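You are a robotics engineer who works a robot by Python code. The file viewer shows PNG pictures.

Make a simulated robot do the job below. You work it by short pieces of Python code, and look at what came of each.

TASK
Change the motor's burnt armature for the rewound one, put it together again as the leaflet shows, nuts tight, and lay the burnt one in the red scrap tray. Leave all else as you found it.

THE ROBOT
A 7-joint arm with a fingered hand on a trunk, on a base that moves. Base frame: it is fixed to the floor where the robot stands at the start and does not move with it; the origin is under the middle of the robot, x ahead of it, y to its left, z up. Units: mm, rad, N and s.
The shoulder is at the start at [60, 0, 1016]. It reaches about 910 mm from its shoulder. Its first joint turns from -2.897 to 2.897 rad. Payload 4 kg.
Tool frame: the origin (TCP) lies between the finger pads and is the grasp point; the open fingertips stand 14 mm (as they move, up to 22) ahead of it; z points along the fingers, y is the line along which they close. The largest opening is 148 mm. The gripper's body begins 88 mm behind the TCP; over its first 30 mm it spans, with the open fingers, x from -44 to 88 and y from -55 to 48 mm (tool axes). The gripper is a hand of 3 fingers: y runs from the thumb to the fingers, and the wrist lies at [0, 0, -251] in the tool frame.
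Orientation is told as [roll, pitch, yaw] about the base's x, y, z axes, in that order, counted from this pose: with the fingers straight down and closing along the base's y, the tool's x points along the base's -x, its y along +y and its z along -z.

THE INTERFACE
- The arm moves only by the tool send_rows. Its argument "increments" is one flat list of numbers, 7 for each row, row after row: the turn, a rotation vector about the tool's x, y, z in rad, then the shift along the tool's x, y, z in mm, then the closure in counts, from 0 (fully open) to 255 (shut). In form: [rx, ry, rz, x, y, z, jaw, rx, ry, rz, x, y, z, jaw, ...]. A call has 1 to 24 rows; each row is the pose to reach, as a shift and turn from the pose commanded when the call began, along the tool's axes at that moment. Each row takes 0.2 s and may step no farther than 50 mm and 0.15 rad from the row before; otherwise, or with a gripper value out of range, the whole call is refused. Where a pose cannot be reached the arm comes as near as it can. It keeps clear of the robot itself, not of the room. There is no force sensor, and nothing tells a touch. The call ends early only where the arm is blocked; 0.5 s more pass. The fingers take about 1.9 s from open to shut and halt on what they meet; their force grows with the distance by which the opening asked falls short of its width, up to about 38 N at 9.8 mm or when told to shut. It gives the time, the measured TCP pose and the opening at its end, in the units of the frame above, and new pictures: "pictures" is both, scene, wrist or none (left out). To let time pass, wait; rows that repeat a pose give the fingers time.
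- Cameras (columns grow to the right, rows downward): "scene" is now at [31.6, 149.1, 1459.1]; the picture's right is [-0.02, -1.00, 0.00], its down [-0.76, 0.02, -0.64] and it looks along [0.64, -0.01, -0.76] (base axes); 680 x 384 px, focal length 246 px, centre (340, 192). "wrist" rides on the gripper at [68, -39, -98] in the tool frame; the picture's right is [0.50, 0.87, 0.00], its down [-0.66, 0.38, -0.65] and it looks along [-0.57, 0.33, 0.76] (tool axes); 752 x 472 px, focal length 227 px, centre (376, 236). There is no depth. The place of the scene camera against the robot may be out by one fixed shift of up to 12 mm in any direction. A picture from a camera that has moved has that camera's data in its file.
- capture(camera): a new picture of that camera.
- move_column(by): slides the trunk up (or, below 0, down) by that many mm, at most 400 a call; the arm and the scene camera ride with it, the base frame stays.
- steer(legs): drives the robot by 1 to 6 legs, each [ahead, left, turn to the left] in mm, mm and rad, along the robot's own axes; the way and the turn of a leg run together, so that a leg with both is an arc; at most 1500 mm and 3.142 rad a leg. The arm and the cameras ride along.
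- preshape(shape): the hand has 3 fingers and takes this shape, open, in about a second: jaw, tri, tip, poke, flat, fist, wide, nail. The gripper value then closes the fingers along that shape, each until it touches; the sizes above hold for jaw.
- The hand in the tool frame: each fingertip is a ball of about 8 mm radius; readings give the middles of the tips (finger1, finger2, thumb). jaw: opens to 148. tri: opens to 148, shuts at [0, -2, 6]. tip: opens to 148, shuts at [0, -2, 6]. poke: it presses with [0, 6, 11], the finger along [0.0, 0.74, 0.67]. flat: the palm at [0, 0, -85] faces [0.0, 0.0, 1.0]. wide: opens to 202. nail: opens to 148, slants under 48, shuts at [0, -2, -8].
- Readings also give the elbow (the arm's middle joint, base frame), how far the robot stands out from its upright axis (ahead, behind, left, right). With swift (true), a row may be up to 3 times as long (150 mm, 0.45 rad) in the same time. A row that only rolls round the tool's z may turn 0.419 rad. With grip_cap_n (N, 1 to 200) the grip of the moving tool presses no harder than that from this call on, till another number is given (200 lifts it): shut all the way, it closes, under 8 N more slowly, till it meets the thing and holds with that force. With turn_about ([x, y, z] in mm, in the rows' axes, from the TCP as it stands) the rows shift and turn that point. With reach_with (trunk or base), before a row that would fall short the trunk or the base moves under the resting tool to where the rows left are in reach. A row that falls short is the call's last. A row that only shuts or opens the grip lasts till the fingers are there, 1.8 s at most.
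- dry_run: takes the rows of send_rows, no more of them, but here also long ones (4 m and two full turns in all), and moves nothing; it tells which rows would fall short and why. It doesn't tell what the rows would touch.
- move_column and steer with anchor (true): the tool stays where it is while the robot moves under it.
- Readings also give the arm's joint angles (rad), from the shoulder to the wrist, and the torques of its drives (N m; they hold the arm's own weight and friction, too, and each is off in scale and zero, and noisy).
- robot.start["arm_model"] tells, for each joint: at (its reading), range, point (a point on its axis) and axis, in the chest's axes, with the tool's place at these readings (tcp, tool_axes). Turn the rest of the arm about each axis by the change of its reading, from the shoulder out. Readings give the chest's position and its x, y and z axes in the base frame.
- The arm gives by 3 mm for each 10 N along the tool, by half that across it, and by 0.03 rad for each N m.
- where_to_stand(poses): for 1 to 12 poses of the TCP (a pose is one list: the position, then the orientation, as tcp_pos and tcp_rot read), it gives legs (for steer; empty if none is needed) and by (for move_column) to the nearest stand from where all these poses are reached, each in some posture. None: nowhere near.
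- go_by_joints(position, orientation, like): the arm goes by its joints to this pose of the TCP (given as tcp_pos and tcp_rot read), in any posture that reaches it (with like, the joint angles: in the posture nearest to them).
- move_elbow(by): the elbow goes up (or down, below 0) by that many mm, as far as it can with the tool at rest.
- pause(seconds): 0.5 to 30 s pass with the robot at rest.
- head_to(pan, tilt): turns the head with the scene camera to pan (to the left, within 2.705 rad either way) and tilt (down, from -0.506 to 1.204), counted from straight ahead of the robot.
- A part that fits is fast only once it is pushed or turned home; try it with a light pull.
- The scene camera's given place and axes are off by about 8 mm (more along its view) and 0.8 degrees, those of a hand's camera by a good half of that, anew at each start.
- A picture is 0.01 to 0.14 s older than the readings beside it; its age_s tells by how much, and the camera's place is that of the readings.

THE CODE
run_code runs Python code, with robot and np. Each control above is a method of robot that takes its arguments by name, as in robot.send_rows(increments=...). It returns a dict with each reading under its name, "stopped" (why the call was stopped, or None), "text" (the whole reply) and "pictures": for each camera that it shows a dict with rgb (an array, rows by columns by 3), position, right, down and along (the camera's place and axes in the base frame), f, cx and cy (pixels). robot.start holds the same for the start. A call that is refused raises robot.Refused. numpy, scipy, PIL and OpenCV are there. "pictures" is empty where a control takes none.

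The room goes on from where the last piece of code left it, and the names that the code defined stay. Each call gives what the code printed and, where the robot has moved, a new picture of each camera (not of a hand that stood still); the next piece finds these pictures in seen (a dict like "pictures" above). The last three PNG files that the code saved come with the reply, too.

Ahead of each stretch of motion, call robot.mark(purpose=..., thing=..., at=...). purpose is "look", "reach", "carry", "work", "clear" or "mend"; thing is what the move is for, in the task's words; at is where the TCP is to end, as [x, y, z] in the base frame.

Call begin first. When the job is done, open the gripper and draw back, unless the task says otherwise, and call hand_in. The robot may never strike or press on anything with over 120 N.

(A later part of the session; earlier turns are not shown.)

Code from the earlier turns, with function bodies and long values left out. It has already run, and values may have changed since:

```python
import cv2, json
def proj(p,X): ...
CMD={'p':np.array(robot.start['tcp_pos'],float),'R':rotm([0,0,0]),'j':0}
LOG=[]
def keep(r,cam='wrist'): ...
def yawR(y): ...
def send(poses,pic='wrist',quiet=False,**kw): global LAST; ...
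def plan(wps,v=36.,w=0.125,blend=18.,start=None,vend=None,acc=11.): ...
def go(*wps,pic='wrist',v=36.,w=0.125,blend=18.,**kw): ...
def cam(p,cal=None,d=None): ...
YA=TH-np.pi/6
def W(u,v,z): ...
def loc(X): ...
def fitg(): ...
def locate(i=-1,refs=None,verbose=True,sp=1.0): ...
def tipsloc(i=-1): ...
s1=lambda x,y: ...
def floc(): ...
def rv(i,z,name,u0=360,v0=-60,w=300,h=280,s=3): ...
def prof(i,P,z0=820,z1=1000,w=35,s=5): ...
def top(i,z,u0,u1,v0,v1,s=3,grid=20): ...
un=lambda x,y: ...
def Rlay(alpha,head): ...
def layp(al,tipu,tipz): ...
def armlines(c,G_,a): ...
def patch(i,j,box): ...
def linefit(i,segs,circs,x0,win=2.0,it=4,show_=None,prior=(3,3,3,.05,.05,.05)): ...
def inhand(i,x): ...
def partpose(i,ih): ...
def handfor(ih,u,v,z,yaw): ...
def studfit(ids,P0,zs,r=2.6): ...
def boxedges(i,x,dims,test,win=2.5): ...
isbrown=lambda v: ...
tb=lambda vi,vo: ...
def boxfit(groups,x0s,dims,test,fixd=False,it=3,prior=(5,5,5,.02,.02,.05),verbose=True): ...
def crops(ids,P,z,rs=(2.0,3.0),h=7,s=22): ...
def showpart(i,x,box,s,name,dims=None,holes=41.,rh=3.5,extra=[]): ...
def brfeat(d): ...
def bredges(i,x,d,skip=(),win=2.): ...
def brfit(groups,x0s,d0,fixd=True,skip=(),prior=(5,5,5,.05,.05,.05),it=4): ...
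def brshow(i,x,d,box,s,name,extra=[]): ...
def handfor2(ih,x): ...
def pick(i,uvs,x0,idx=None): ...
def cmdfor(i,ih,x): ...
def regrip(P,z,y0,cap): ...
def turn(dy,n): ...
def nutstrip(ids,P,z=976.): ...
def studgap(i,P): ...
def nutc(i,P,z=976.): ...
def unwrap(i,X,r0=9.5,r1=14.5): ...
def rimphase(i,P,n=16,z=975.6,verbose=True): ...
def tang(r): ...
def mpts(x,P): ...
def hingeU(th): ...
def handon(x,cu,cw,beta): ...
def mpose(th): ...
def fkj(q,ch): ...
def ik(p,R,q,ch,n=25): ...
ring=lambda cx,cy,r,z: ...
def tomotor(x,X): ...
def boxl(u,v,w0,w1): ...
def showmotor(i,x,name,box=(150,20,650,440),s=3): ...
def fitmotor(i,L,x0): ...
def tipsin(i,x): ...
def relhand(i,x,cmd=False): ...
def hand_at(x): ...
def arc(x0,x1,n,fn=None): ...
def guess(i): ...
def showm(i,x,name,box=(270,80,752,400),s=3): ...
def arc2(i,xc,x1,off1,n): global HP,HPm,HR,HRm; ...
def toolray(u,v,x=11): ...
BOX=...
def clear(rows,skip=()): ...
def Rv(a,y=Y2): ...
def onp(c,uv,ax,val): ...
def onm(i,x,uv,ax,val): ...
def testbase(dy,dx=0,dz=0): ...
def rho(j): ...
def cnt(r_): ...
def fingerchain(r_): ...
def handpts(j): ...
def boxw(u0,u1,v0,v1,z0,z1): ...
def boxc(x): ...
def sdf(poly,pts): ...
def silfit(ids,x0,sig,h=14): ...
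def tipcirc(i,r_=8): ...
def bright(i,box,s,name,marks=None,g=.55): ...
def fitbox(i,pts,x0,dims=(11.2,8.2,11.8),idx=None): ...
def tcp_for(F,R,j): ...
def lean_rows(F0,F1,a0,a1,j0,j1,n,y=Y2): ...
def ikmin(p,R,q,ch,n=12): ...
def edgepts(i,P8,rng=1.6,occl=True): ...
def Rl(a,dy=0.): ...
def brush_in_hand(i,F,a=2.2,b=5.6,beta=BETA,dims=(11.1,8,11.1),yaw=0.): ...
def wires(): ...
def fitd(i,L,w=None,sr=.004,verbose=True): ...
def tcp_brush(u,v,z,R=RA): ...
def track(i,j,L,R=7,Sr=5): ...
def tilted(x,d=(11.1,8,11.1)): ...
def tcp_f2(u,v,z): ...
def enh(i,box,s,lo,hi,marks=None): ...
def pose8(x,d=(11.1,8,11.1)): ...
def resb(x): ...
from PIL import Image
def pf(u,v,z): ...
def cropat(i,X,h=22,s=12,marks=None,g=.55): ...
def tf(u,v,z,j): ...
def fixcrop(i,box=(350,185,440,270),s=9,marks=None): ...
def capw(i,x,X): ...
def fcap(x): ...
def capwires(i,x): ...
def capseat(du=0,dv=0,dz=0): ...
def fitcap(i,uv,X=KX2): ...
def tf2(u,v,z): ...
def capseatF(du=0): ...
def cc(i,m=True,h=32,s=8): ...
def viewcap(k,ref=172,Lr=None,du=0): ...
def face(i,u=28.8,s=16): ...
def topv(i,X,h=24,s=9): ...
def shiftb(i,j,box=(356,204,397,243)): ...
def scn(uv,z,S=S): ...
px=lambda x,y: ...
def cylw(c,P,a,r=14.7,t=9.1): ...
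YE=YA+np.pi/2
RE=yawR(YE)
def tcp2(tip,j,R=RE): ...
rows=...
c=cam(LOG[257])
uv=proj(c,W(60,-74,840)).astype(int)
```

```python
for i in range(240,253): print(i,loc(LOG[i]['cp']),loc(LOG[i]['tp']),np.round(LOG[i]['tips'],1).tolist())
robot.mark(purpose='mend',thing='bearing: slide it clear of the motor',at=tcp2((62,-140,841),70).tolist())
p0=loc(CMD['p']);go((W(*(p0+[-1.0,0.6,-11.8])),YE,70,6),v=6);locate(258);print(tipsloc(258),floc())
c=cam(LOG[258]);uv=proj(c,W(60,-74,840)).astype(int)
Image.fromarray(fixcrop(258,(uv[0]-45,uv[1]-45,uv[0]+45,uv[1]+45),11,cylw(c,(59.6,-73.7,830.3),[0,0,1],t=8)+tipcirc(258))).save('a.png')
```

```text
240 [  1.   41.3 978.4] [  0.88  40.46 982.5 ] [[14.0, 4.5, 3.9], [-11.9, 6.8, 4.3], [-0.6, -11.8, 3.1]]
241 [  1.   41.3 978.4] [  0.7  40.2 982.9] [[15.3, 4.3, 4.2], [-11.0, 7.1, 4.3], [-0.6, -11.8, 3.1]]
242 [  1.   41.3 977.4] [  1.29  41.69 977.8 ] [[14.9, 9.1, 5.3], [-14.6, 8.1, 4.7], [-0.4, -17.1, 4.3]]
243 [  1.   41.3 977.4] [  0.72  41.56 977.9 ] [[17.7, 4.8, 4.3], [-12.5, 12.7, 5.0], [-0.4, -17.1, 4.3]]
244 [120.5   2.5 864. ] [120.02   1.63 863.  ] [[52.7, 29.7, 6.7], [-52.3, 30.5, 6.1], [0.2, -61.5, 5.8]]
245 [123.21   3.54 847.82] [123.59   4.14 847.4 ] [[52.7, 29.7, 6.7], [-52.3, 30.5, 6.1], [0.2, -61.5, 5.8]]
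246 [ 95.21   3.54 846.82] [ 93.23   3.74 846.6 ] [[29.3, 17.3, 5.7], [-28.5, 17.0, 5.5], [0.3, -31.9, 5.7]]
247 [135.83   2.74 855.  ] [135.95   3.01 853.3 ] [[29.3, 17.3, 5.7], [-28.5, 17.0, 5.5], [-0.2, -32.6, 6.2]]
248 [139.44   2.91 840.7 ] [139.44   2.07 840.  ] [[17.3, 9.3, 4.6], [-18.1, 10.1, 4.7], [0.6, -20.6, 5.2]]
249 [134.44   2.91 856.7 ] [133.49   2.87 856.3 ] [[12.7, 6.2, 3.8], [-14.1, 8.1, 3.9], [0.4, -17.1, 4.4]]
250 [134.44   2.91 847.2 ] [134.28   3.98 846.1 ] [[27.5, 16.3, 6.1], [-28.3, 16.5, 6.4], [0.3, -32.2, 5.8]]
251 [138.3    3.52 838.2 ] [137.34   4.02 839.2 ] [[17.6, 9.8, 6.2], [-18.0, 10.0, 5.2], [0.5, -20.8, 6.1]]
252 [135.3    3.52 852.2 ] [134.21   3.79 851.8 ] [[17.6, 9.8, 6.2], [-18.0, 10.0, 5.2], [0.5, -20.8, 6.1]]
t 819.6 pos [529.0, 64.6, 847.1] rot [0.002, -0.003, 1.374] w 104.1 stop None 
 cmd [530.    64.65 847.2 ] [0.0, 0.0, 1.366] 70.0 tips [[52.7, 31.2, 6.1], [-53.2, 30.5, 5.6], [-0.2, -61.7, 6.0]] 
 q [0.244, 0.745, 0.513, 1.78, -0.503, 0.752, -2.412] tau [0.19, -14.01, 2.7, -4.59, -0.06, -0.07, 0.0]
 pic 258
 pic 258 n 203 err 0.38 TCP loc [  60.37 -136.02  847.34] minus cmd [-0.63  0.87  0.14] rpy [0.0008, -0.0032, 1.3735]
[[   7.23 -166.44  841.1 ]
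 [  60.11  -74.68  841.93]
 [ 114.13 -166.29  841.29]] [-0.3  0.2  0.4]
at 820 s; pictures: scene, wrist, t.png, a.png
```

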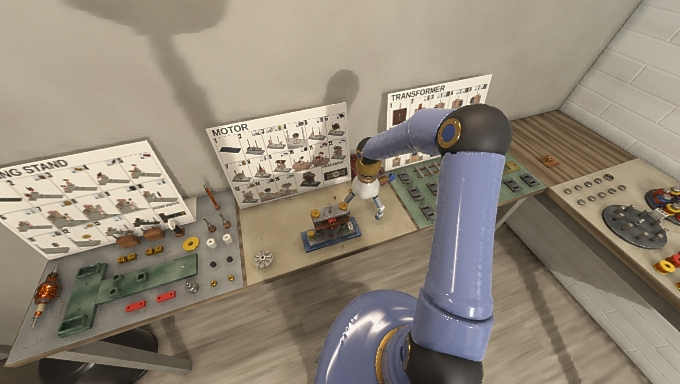

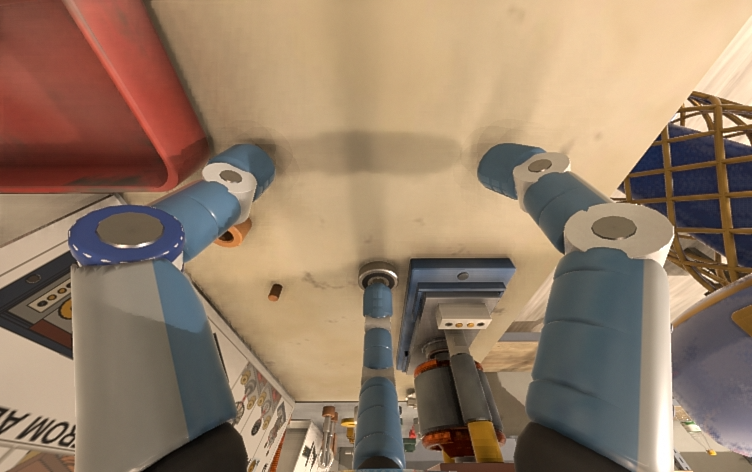

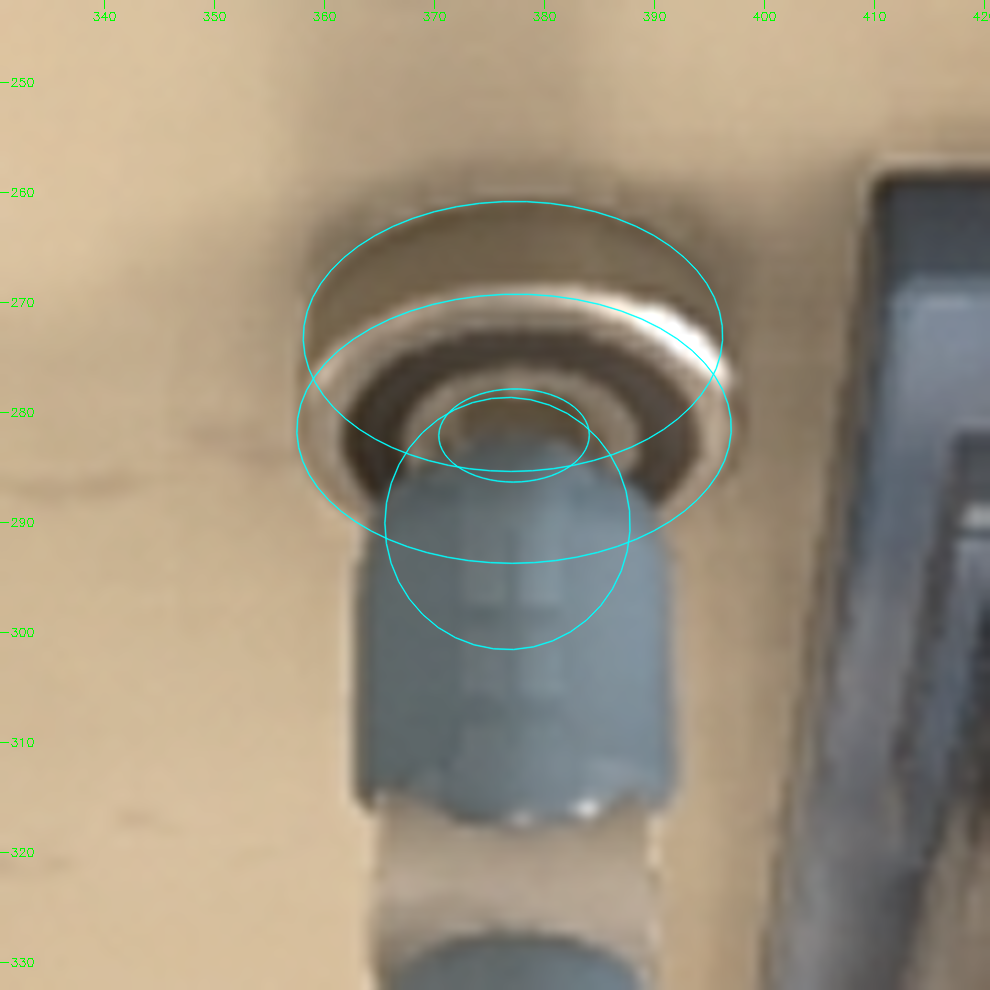

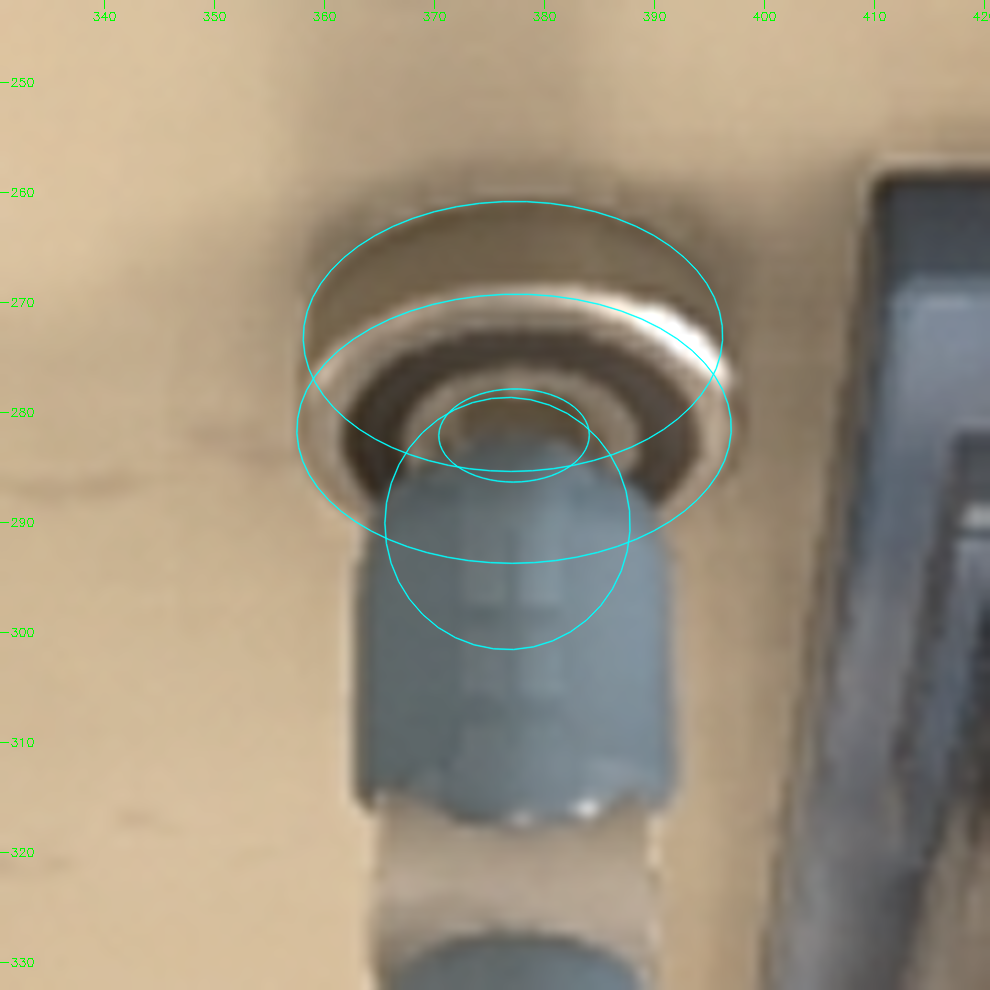

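```python
p0=loc(CMD['p'])
rows=plan([(W(*(p0+[0,-10,-0.8])),YE,70,6),(W(*(p0+[-2,-66,-0.8])),YE,70,11)],v=11,blend=3)
print(len(rows),clear(rows))
send(rows);locate(259);print(tipsloc(259),floc())
c=cam(LOG[259]);uv=proj(c,W(58,-140,840)).astype(int)
Image.fromarray(fixcrop(259,(uv[0]-45,uv[1]-45,uv[0]+45,uv[1]+45),11,cylw(c,(57.6,-139.7,830.3),[0,0,1],t=8))).save('t.png')
```

```text
8 {'foot': (17.8, 2), 'body': (26.9, 0), 'plate': (34.4, 0), 'caps': (69.9, 0), 'brk': (44.0, 0), 'shaft': (96.1, 0), 'nutR': (49.9, 0), 'studL': (128.7, 0), 'capac': (127.2, 0), 'peg': (67.4, 0), 'mat': (6.1, 1), 'fan': (265.8, 0), 'nutL': (116.9, 0), 'socket': (34.3, 0), 'tray': (12.7, 1), 'foot2': (23.0, 0), 'foot3': (26.9, 0), 'term': (38.7, 0), 'leaf': (77.8, 1)}
t 821.6 pos [549.0, 1.6, 845.6] rot [0.004, -0.006, 1.373] w 107.6 stop None 
 cmd [548.8    1.35 846.4 ] [0.0, 0.0, 1.366] 70.0 tips [[52.7, 31.2, 6.1], [-53.9, 30.9, 5.7], [-0.2, -61.7, 6.0]] 
 q [0.372, 0.778, 0.515, 1.719, -0.504, 0.782, -2.555] tau [-0.29, -15.2, 2.25, -4.49, -0.19, -0.02, 0.04]
 pic 259
 pic 259 n 154 err 0.31 TCP loc [  58.1  -202.03  846.02] minus cmd [-0.9   0.87 -0.38] rpy [0.0036, -0.006, 1.3742]
[[   4.98 -232.46  839.72]
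 [  57.79 -139.87  840.76]
 [ 111.88 -232.23  839.8 ]] [ 0.1  0.7 -0.3]
at 822 s; pictures: scene, wrist, t.png
```

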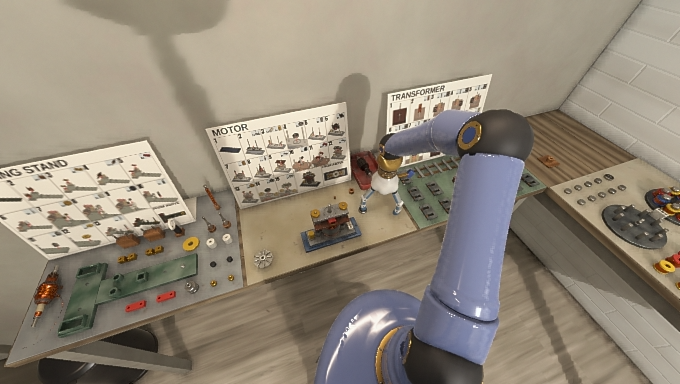

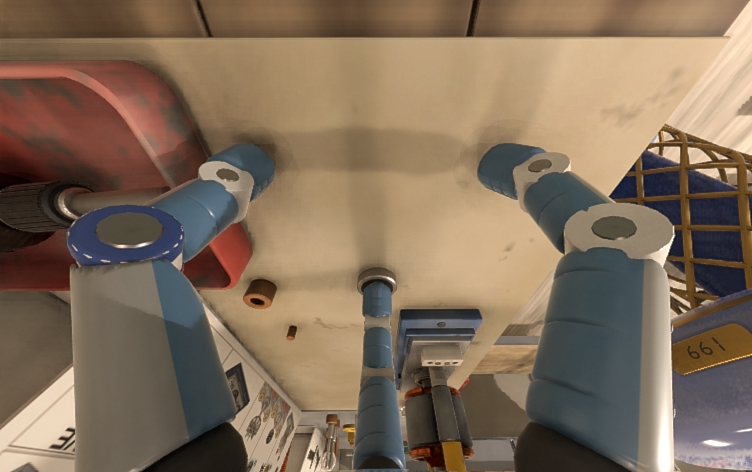

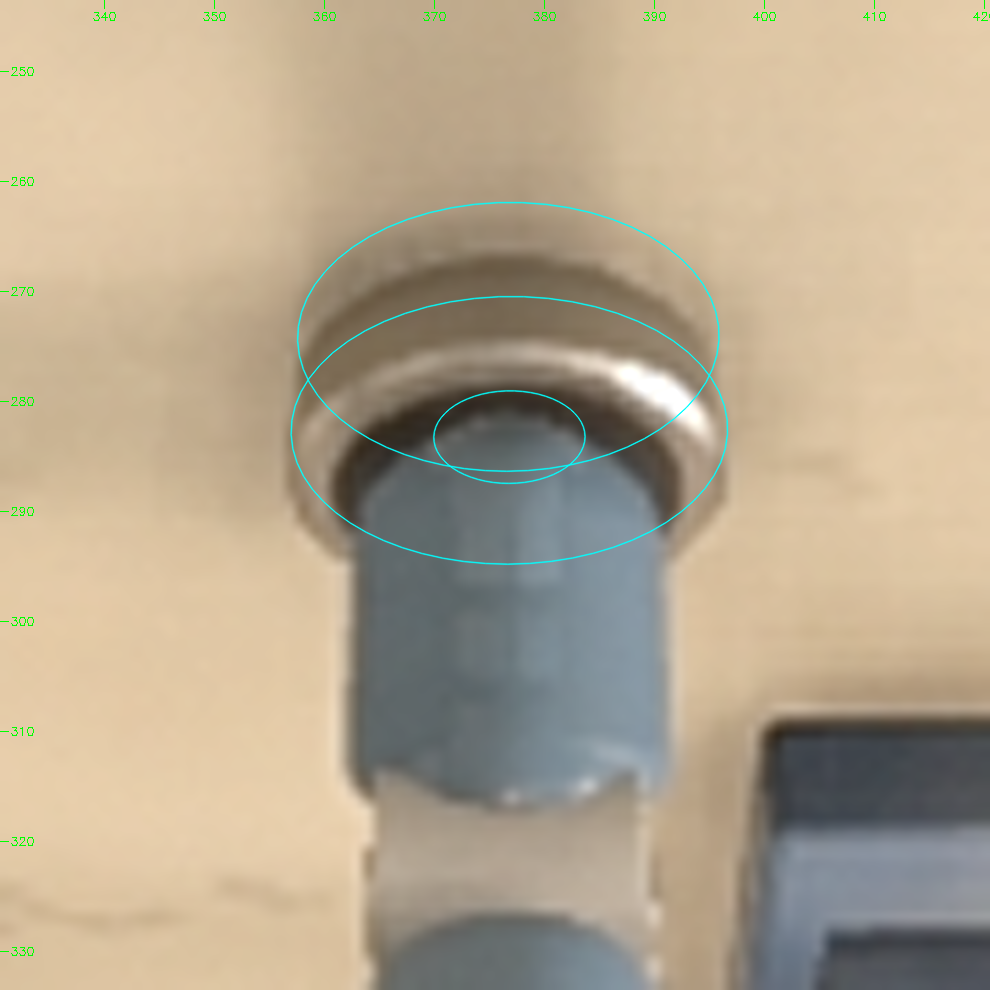

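```python
p0=loc(CMD['p'])
rows=plan([(W(*(p0+[-2,3,22])),YE,66,16),(W(50,-178,888),YA+.75,10,24)],v=24,w=.14,blend=10)
print(len(rows),clear(rows))
robot.mark(purpose='reach',thing='bearing',at=W(57.6,-134.5,825).tolist())
send(rows,pic=None,quiet=True)
LAST=robot.preshape(shape='nail');CMD['j']=0;print(LAST['fingertips'],LAST['tcp_pos'],CMD['p'])
rows=plan([(W(56,-148,875),YA+.15,130,24),(W(58.4,-135,843),YA,186,14)],v=24,w=.14,blend=10)
print(len(rows),clear(rows))
send(rows);locate(260);print(tipsloc(260),floc())
c=cam(LOG[260]);uv=proj(c,W(58,-135,834)).astype(int)
Image.fromarray(fixcrop(260,(uv[0]-55,uv[1]-35,uv[0]+55,uv[1]+65),10,cylw(c,(57.6,-134.5,830.3),[0,0,1],t=8)+tipcirc(260))).save('t.png')
```

```text
9 {'foot': (46.8, 0), 'body': (73.6, 2), 'plate': (73.0, 2), 'caps': (114.7, 2), 'brk': (77.6, 2), 'shaft': (129.4, 8), 'nutR': (80.2, 8), 'studL': (170.0, 2), 'capac': (182.7, 3), 'peg': (69.1, 7), 'mat': (13.3, 0), 'fan': (318.9, 4), 'nutL': (157.6, 3), 'socket': (39.6, 8), 'tray': (15.9, 0), 'foot2': (58.5, 1), 'foot3': (62.3, 1), 'term': (71.3, 1), 'leaf': (81.5, 0)}
[[72.0, 40.0, 6.0], [-70.8, 40.7, 5.6], [-0.3, -82.8, 6.2]] [532.5, 20.2, 888.0] [532.45  22.17 888.  ]
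10 {'foot': (12.0, 9), 'body': (22.2, 9), 'plate': (31.9, 9), 'caps': (75.4, 7), 'brk': (34.1, 6), 'shaft': (88.7, 6), 'nutR': (42.7, 9), 'studL': (128.5, 6), 'capac': (129.1, 9), 'peg': (67.7, 0), 'mat': (2.7, 9), 'fan': (271.9, 9), 'nutL': (118.3, 6), 'socket': (33.0, 9), 'tray': (34.0, 4), 'foot2': (21.4, 9), 'foot3': (22.5, 9), 'term': (23.1, 9), 'leaf': (81.6, 9)}
t 827.0 pos [527.0, 64.9, 842.7] rot [-0.004, 0.001, -0.199] w 48.8 stop None 
 cmd [526.94  65.63 843.  ] [0.0, 0.0, -0.205] 186.0 tips [[23.9, 13.6, -9.0], [-25.1, 14.7, -7.8], [0.1, -28.0, -6.5]] 
 q [-0.016, 0.689, 0.168, 1.794, -0.176, 0.674, -1.084] tau [0.35, -15.2, 0.92, -4.67, -0.09, -0.02, -0.04]
 pic 260
 pic 260 n 69 err 0.91 TCP loc [  58.05 -135.38  842.06] minus cmd [-0.35 -0.38 -0.94] rpy [-0.0056, 0.0001, -0.2008]
[[  44.08 -111.66  850.98]
 [  87.16 -135.05  849.77]
 [  44.07 -159.6   848.72]] [ 0.1  0.2 -1.2]
at 827 s; pictures: scene, wrist, t.png
```

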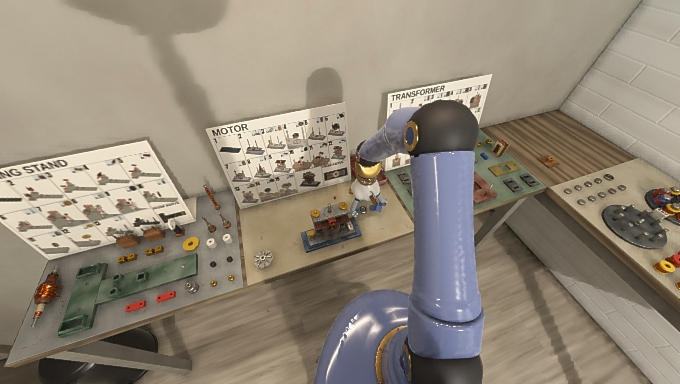

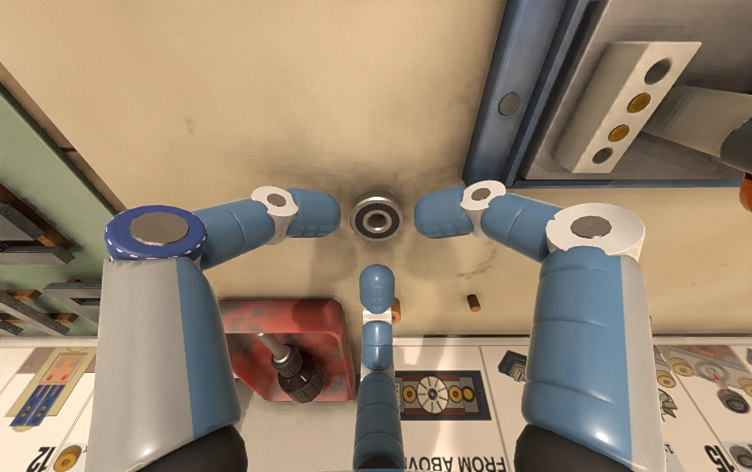

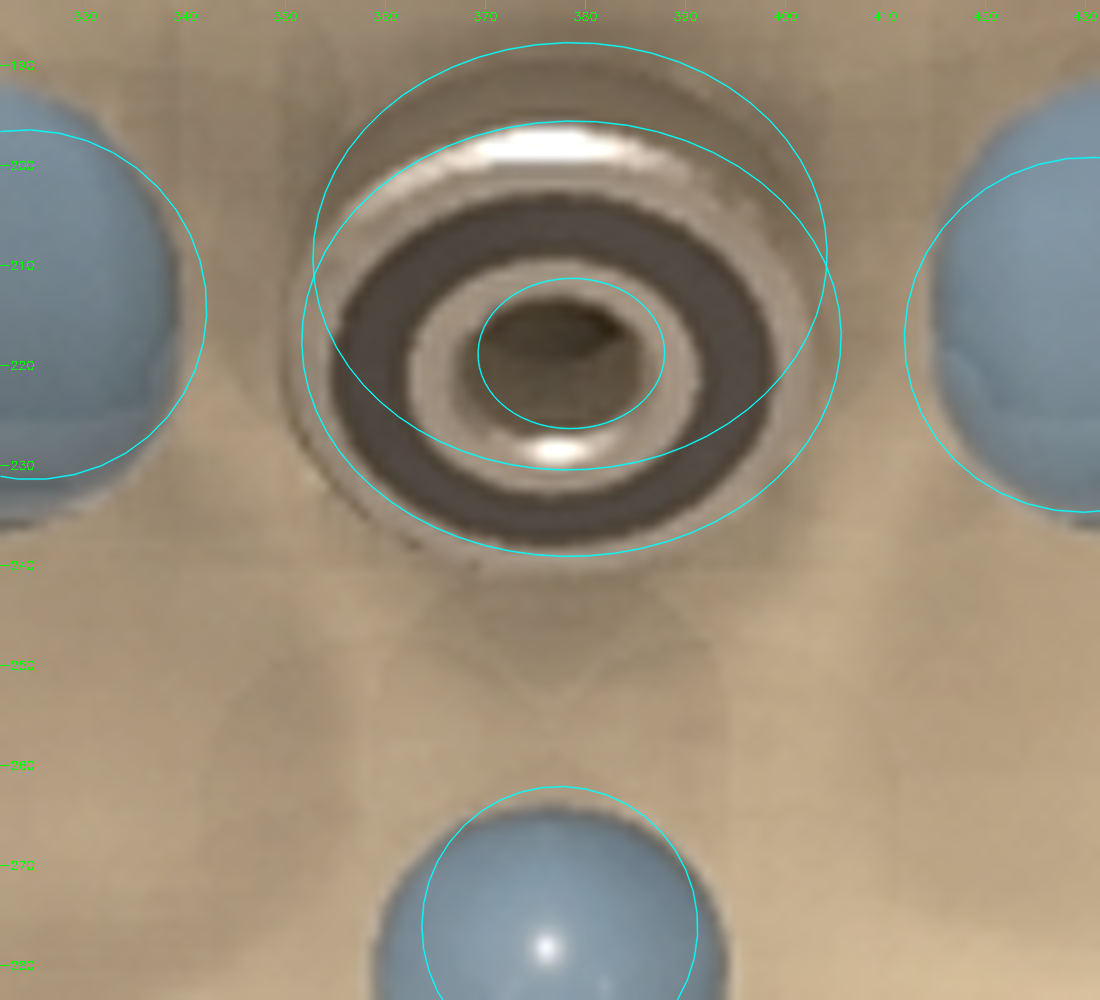

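```python
Pb=onp(c,(376.7,220.7),2,834.4);Tl=loc(LOG[260]['T']);print(Pb,Tl, onp(cam(LOG[260],d=np.zeros(6)),(376.7,220.7),2,834.4)-loc(LOG[260]['tp']))
p0=loc(CMD['p']);tgt=p0+[Pb[0]-Tl[0],Pb[1]-Tl[1],0];tgt[2]=825.6
go((W(*tgt),YA,186,7),v=7);locate(261);print(tipsloc(261),floc())
c=cam(LOG[261]);Image.fromarray(fixcrop(261,(316,185,436,295),9,tipcirc(261))).save('t.png')
```

```text
[  58.69 -135.52  834.4 ] [  58.05 -135.38  842.06] [ 1.12 -0.12 -8.3 ]
t 828.2 pos [527.8, 65.1, 828.3] rot [0.0, 0.007, -0.2] w 39.0 stop None 
 cmd [527.59  65.7  825.6 ] [0.0, 0.0, -0.205] 186.0 tips [[23.8, 13.1, -9.3], [-24.1, 13.2, -8.0], [0.6, -28.1, -8.0]] 
 q [-0.012, 0.726, 0.169, 1.784, -0.18, 0.653, -1.087] tau [-0.03, -11.46, 1.08, -3.44, 0.01, -0.09, 0.0]
 pic 261
 pic 261 n 54 err 1.08 TCP loc [  59.14 -135.76  828.26] minus cmd [ 0.1  -0.62  2.66] rpy [-0.0026, 0.0053, -0.1996]
[[  45.02 -112.59  837.65]
 [  86.66 -136.25  836.1 ]
 [  44.74 -159.87  836.34]] [-0.6 -0.4  6.9]
at 828 s; pictures: scene, wrist, t.png
```

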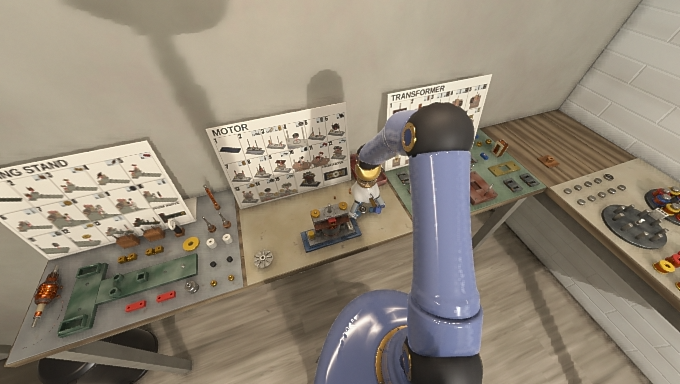

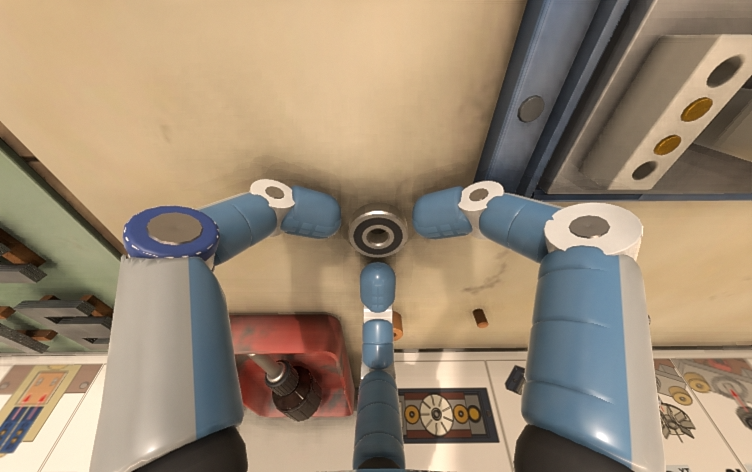

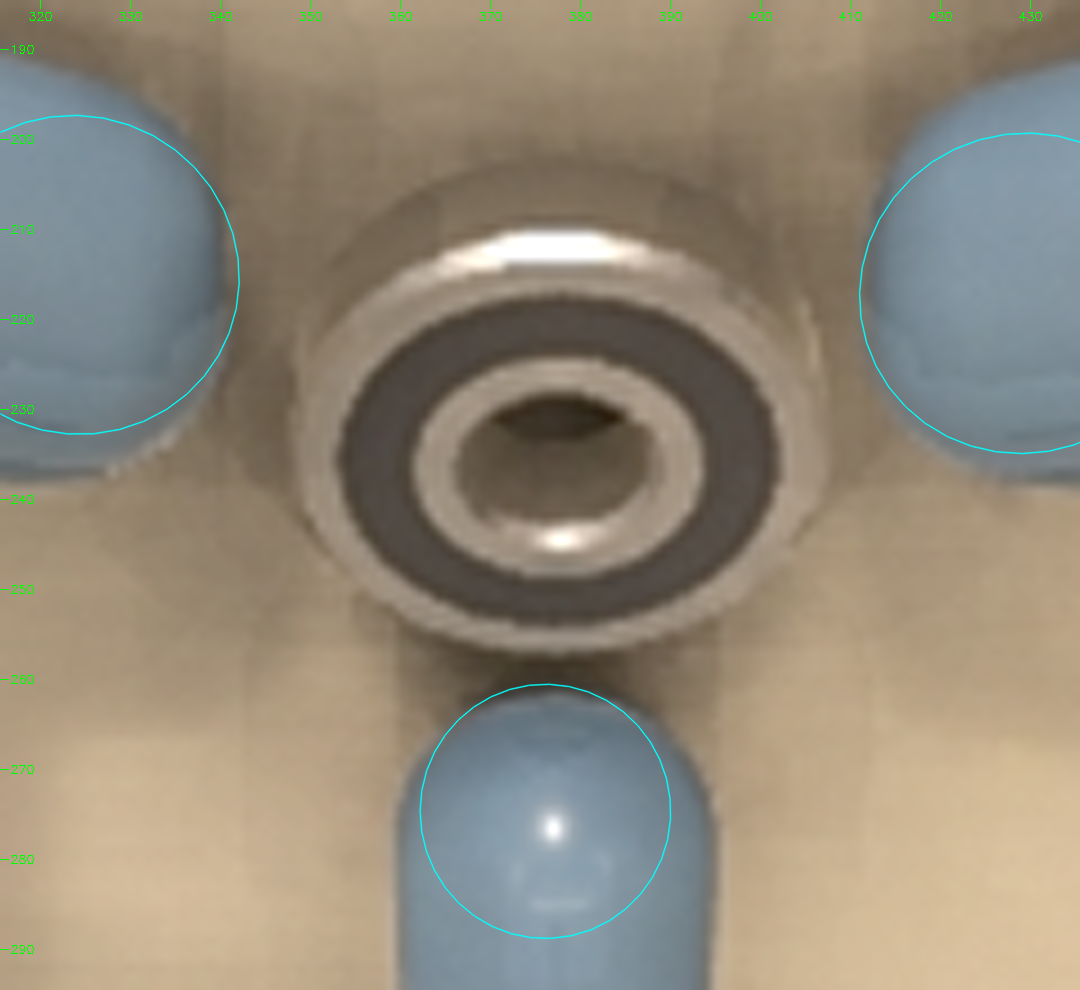

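```python
p0=loc(CMD['p']);p1=W(p0[0],p0[1],827.8)
send([(p1,CMD['R'],186),(p1,CMD['R'],255)],grip_cap_n=5);locate(262);print(tipsloc(262),floc())
c=cam(LOG[262]);Image.fromarray(fixcrop(262,(316,185,436,295),9,tipcirc(262))).save('t.png')
```

```text
t 829.7 pos [527.9, 65.3, 828.6] rot [-0.004, 0.0, -0.197] w 25.4 stop None 
 cmd [527.59  65.7  827.8 ] [0.0, 0.0, -0.205] 255 tips [[18.1, 10.0, -8.4], [-15.8, 9.8, -9.6], [0.0, -20.8, -8.7]] 
 q [-0.019, 0.723, 0.164, 1.789, -0.185, 0.648, -1.08] tau [0.11, -14.32, 0.33, -4.16, -0.16, 0.11, 0.04]
 pic 262
 pic 262 n 53 err 0.9 TCP loc [  59.44 -135.53  828.28] minus cmd [ 0.4  -0.39  0.48] rpy [-0.0056, -0.0023, -0.199]
[[  48.67 -117.83  836.58]
 [  78.02 -134.79  837.86]
 [  49.14 -153.55  837.1 ]] [0.5 0.8 0.8]
at 830 s; pictures: scene, wrist, t.png
```

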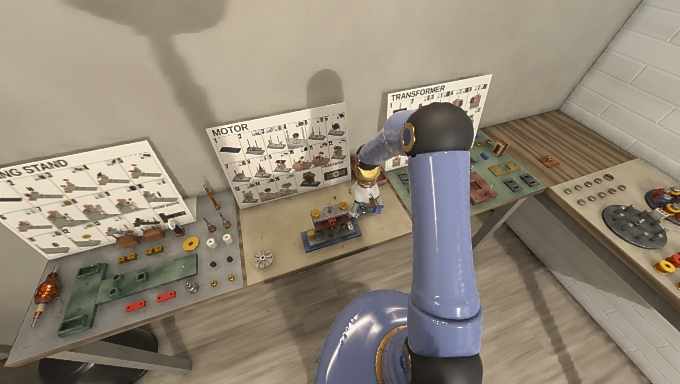

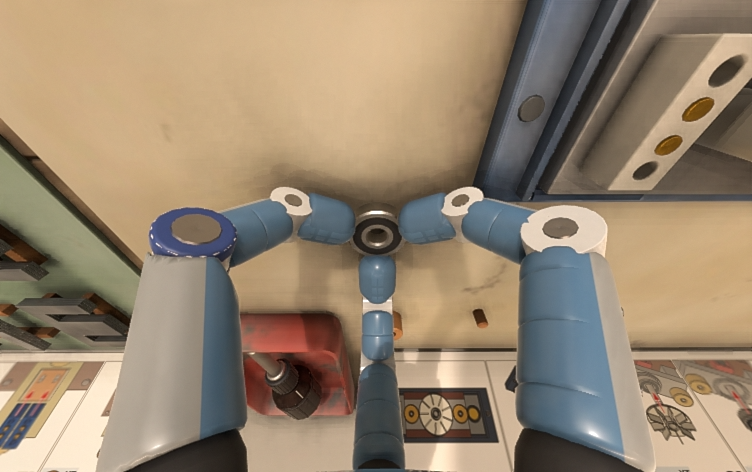

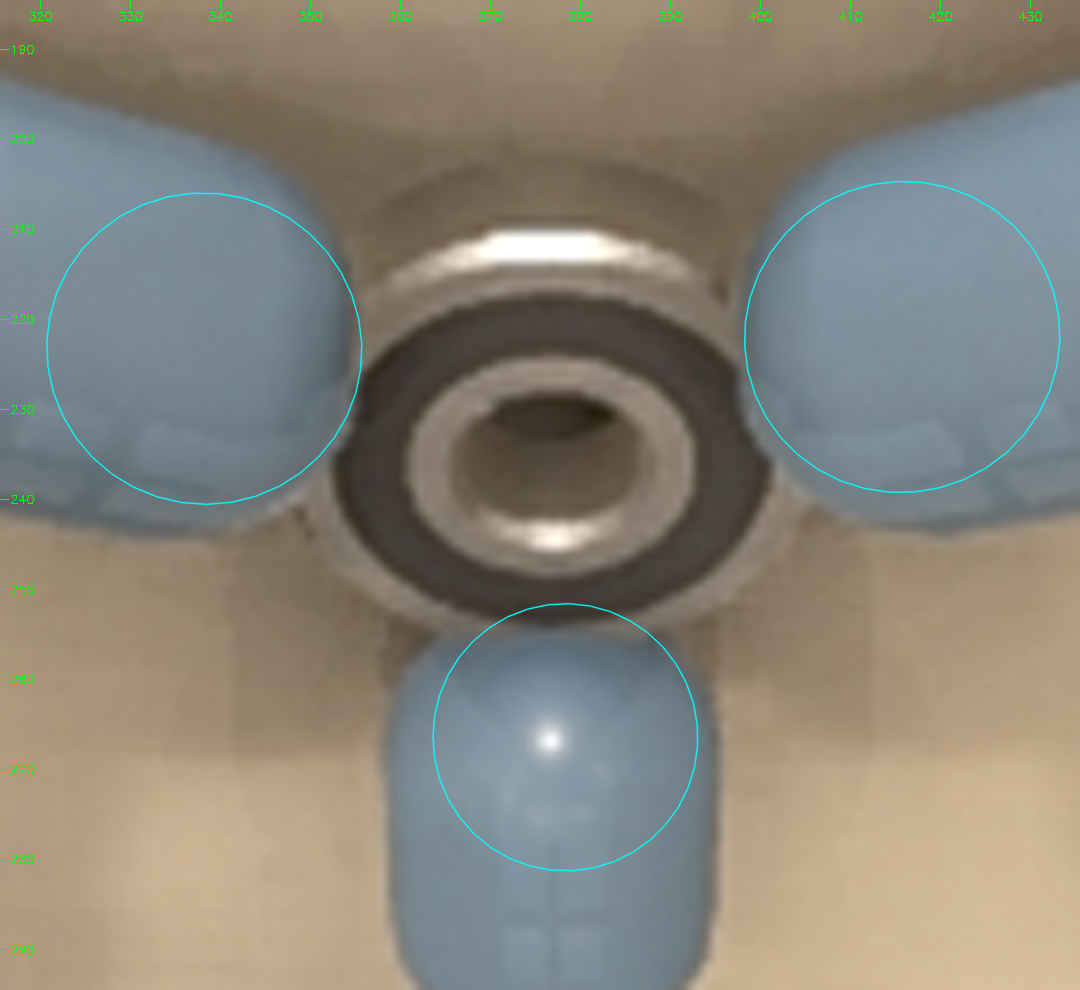

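```python
def shiftb(i,j,box=(359,218,396,253),m=14):
    g=lambda k:cv2.cvtColor(LOG[k]['rgb'],cv2.COLOR_RGB2GRAY).astype(np.float32)
    A=g(i)[box[1]:box[3],box[0]:box[2]];B=g(j)[box[1]-m:box[3]+m,box[0]-m:box[2]+m]
    cc=cv2.matchTemplate(B,A,cv2.TM_CCOEFF_NORMED);b,a=np.unravel_index(cc.argmax(),cc.shape)
    if min(a,b)<1 or max(a,b)>2*m-1: return None
    f=lambda l,c,r:(l-r)/(2*(l-2*c+r))
    return np.round([a-m+f(*cc[b,a-1:a+2]),b-m+f(*cc[b-1:b+2,a]),cc.max()],2)
robot.mark(purpose='carry',thing='bearing',at=W(0.4,0.2,966).tolist())
p0=loc(CMD['p']);go((W(p0[0],p0[1],836),YA,255,5),v=5);locate(263);print(tipsloc(263),floc(),shiftb(262,263))
Image.fromarray(fixcrop(263,(316,185,436,295),9,tipcirc(263))).save('t.png')
```

```text
t 830.5 pos [527.4, 66.3, 834.9] rot [-0.004, 0.0, -0.199] w 24.3 stop None 
 cmd [527.59  65.7  836.  ] [0.0, 0.0, -0.205] 255.0 tips [[16.5, 8.8, -7.9], [-15.2, 9.1, -8.6], [0.4, -20.1, -8.4]] 
 q [-0.017, 0.705, 0.166, 1.792, -0.182, 0.658, -1.08] tau [0.37, -14.95, 0.98, -5.17, -0.02, 0.12, -0.03]
 pic 263
 pic 263 n 58 err 1.12 TCP loc [  58.73 -135.24  835.13] minus cmd [-0.31 -0.1  -0.87] rpy [-0.0062, -0.0019, -0.1998]
[[  48.78 -119.37  842.95]
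 [  76.46 -134.82  843.7 ]
 [  48.43 -152.45  843.66]] [ 0.1  0.1 -1.4] [-0.77 -2.16  0.96]
at 830 s; pictures: scene, wrist, t.png
```

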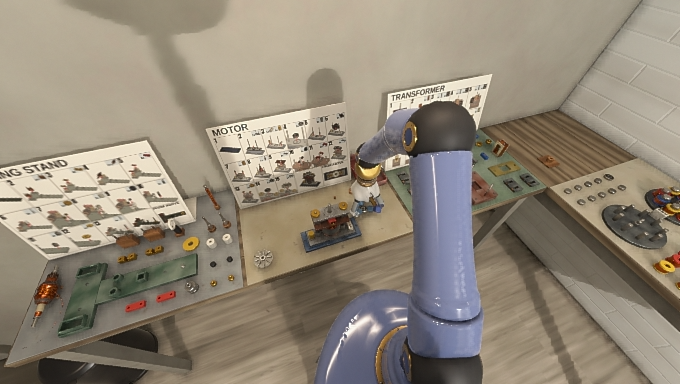

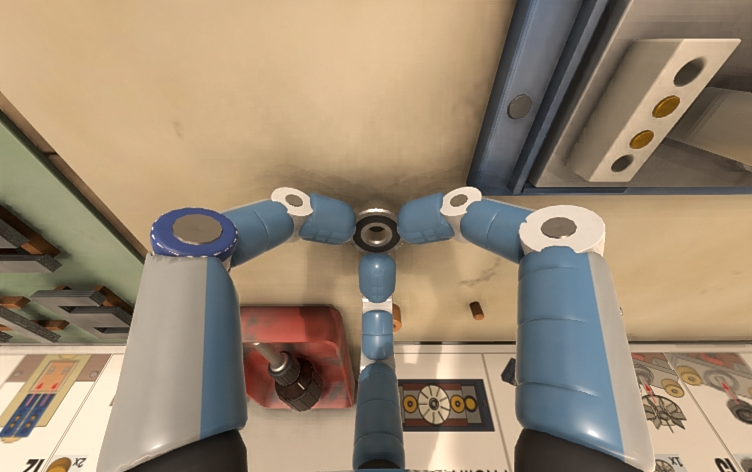

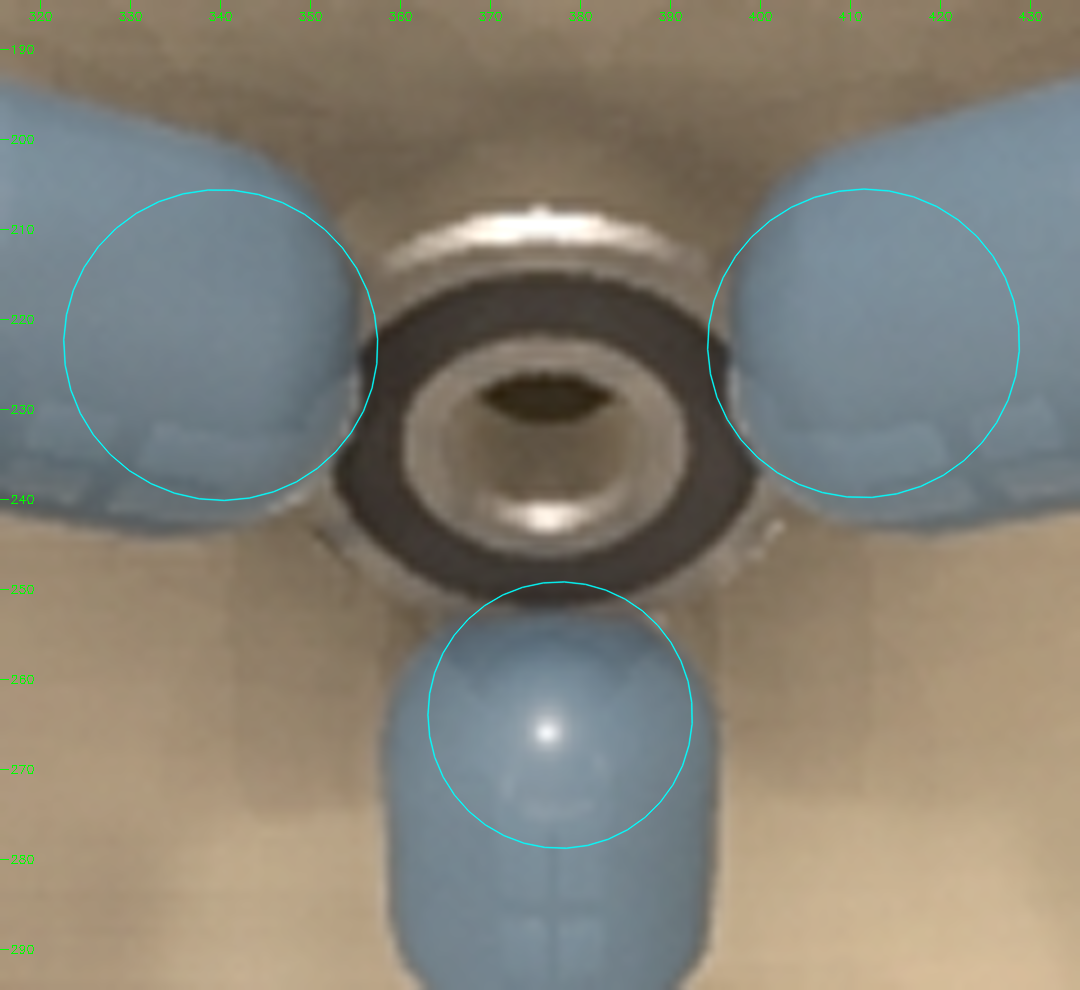

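```python
def snap():
    r=robot.capture(camera='wrist');keep(r);return len(LOG)-1
for k in range(2):
    LAST=robot.pause(seconds=2.5);i=snap();print(i,shiftb(263,i),LAST['fingertips'],LAST['grip_width'])
Image.fromarray(fixcrop(i,(316,185,436,295),9,tipcirc(i))).save('t.png')
```

```text
264 [-0. -0.  1.] [[16.5, 8.8, -7.9], [-15.2, 9.1, -8.6], [0.4, -20.1, -8.4]] 24.3
265 [-0.37 -0.23  0.96] [[16.5, 8.8, -7.9], [-16.0, 8.5, -7.4], [0.9, -20.6, -8.1]] 23.6
at 835 s; pictures: scene, wrist, t.png
```

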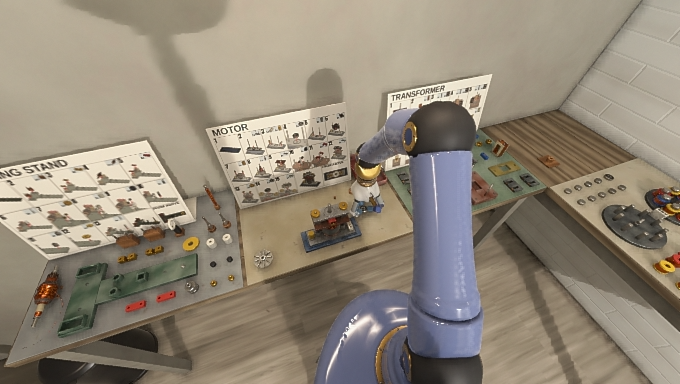

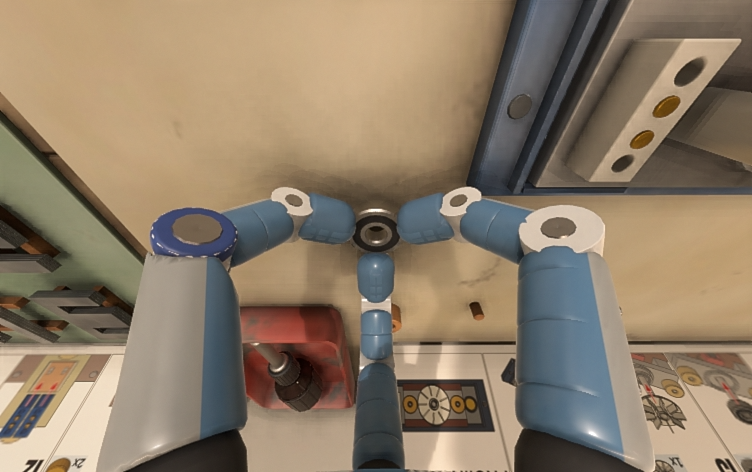

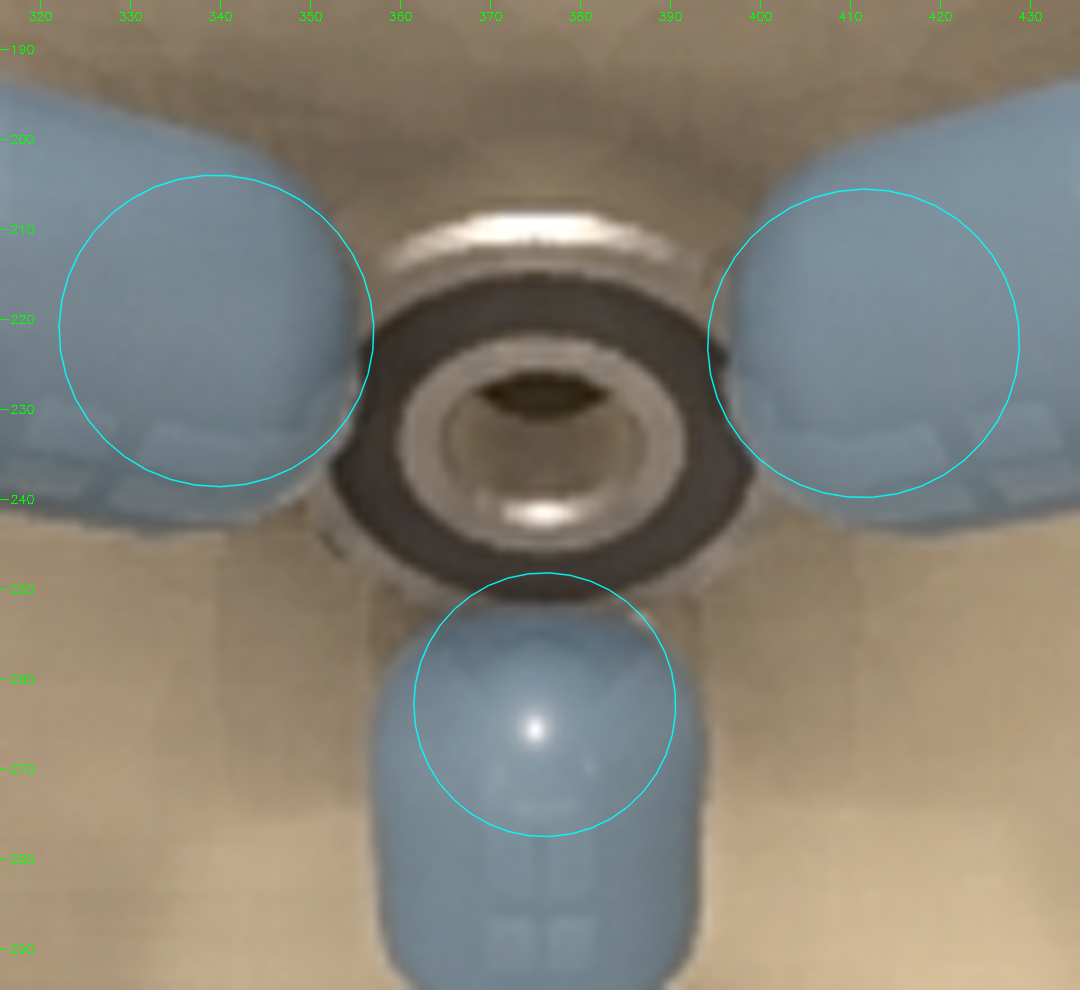

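```python
fc_tri=fingerchain
def fc_nail(r_): return [(r_,-8.5,10),(r_+25,-17,10),(r_+41,-47,13),(38,-95,14)]
fingerchain=fc_nail
p0=loc(CMD['p'])
rowsA=plan([(W(p0[0],p0[1],880),YA,255,8),(W(54,-126,930),YA,255,9)],v=8,blend=20,acc=3.)
print(len(rowsA),clear([(p,R,212) for p,R,j in rowsA]))
send(rowsA);i=len(LOG)-1;print(i,shiftb(265,i))
Image.fromarray(fixcrop(i,(316,185,436,295),9,tipcirc(i))).save('t.png')
```

```text
13 {'foot': (13.1, 0), 'body': (17.4, 6), 'plate': (15.6, 7), 'caps': (55.8, 10), 'brk': (11.0, 10), 'shaft': (58.4, 12), 'nutR': (8.9, 12), 'studL': (100.2, 12), 'capac': (125.0, 0), 'peg': (68.2, 0), 'mat': (11.7, 0), 'fan': (267.7, 0), 'nutL': (88.9, 12), 'socket': (24.9, 0), 'tray': (28.4, 0), 'foot2': (14.1, 0), 'foot3': (15.0, 0), 'term': (17.6, 0), 'leaf': (76.1, 0)}
t 838.3 pos [519.0, 72.6, 930.5] rot [-0.004, 0.0, -0.199] w 23.4 stop None 
 cmd [519.94  72.8  930.  ] [0.0, 0.0, -0.205] 255.0 tips [[17.6, 8.7, -8.1], [-16.1, 7.5, -8.9], [0.2, -19.9, -8.4]] 
 q [0.002, 0.51, 0.211, 1.784, -0.14, 0.864, -1.094] tau [0.04, -13.11, 0.98, -5.81, -0.04, 0.15, 0.0]
 pic 266
266 [ 0.89 -0.72  0.64]
at 838 s; pictures: scene, wrist, t.png
```

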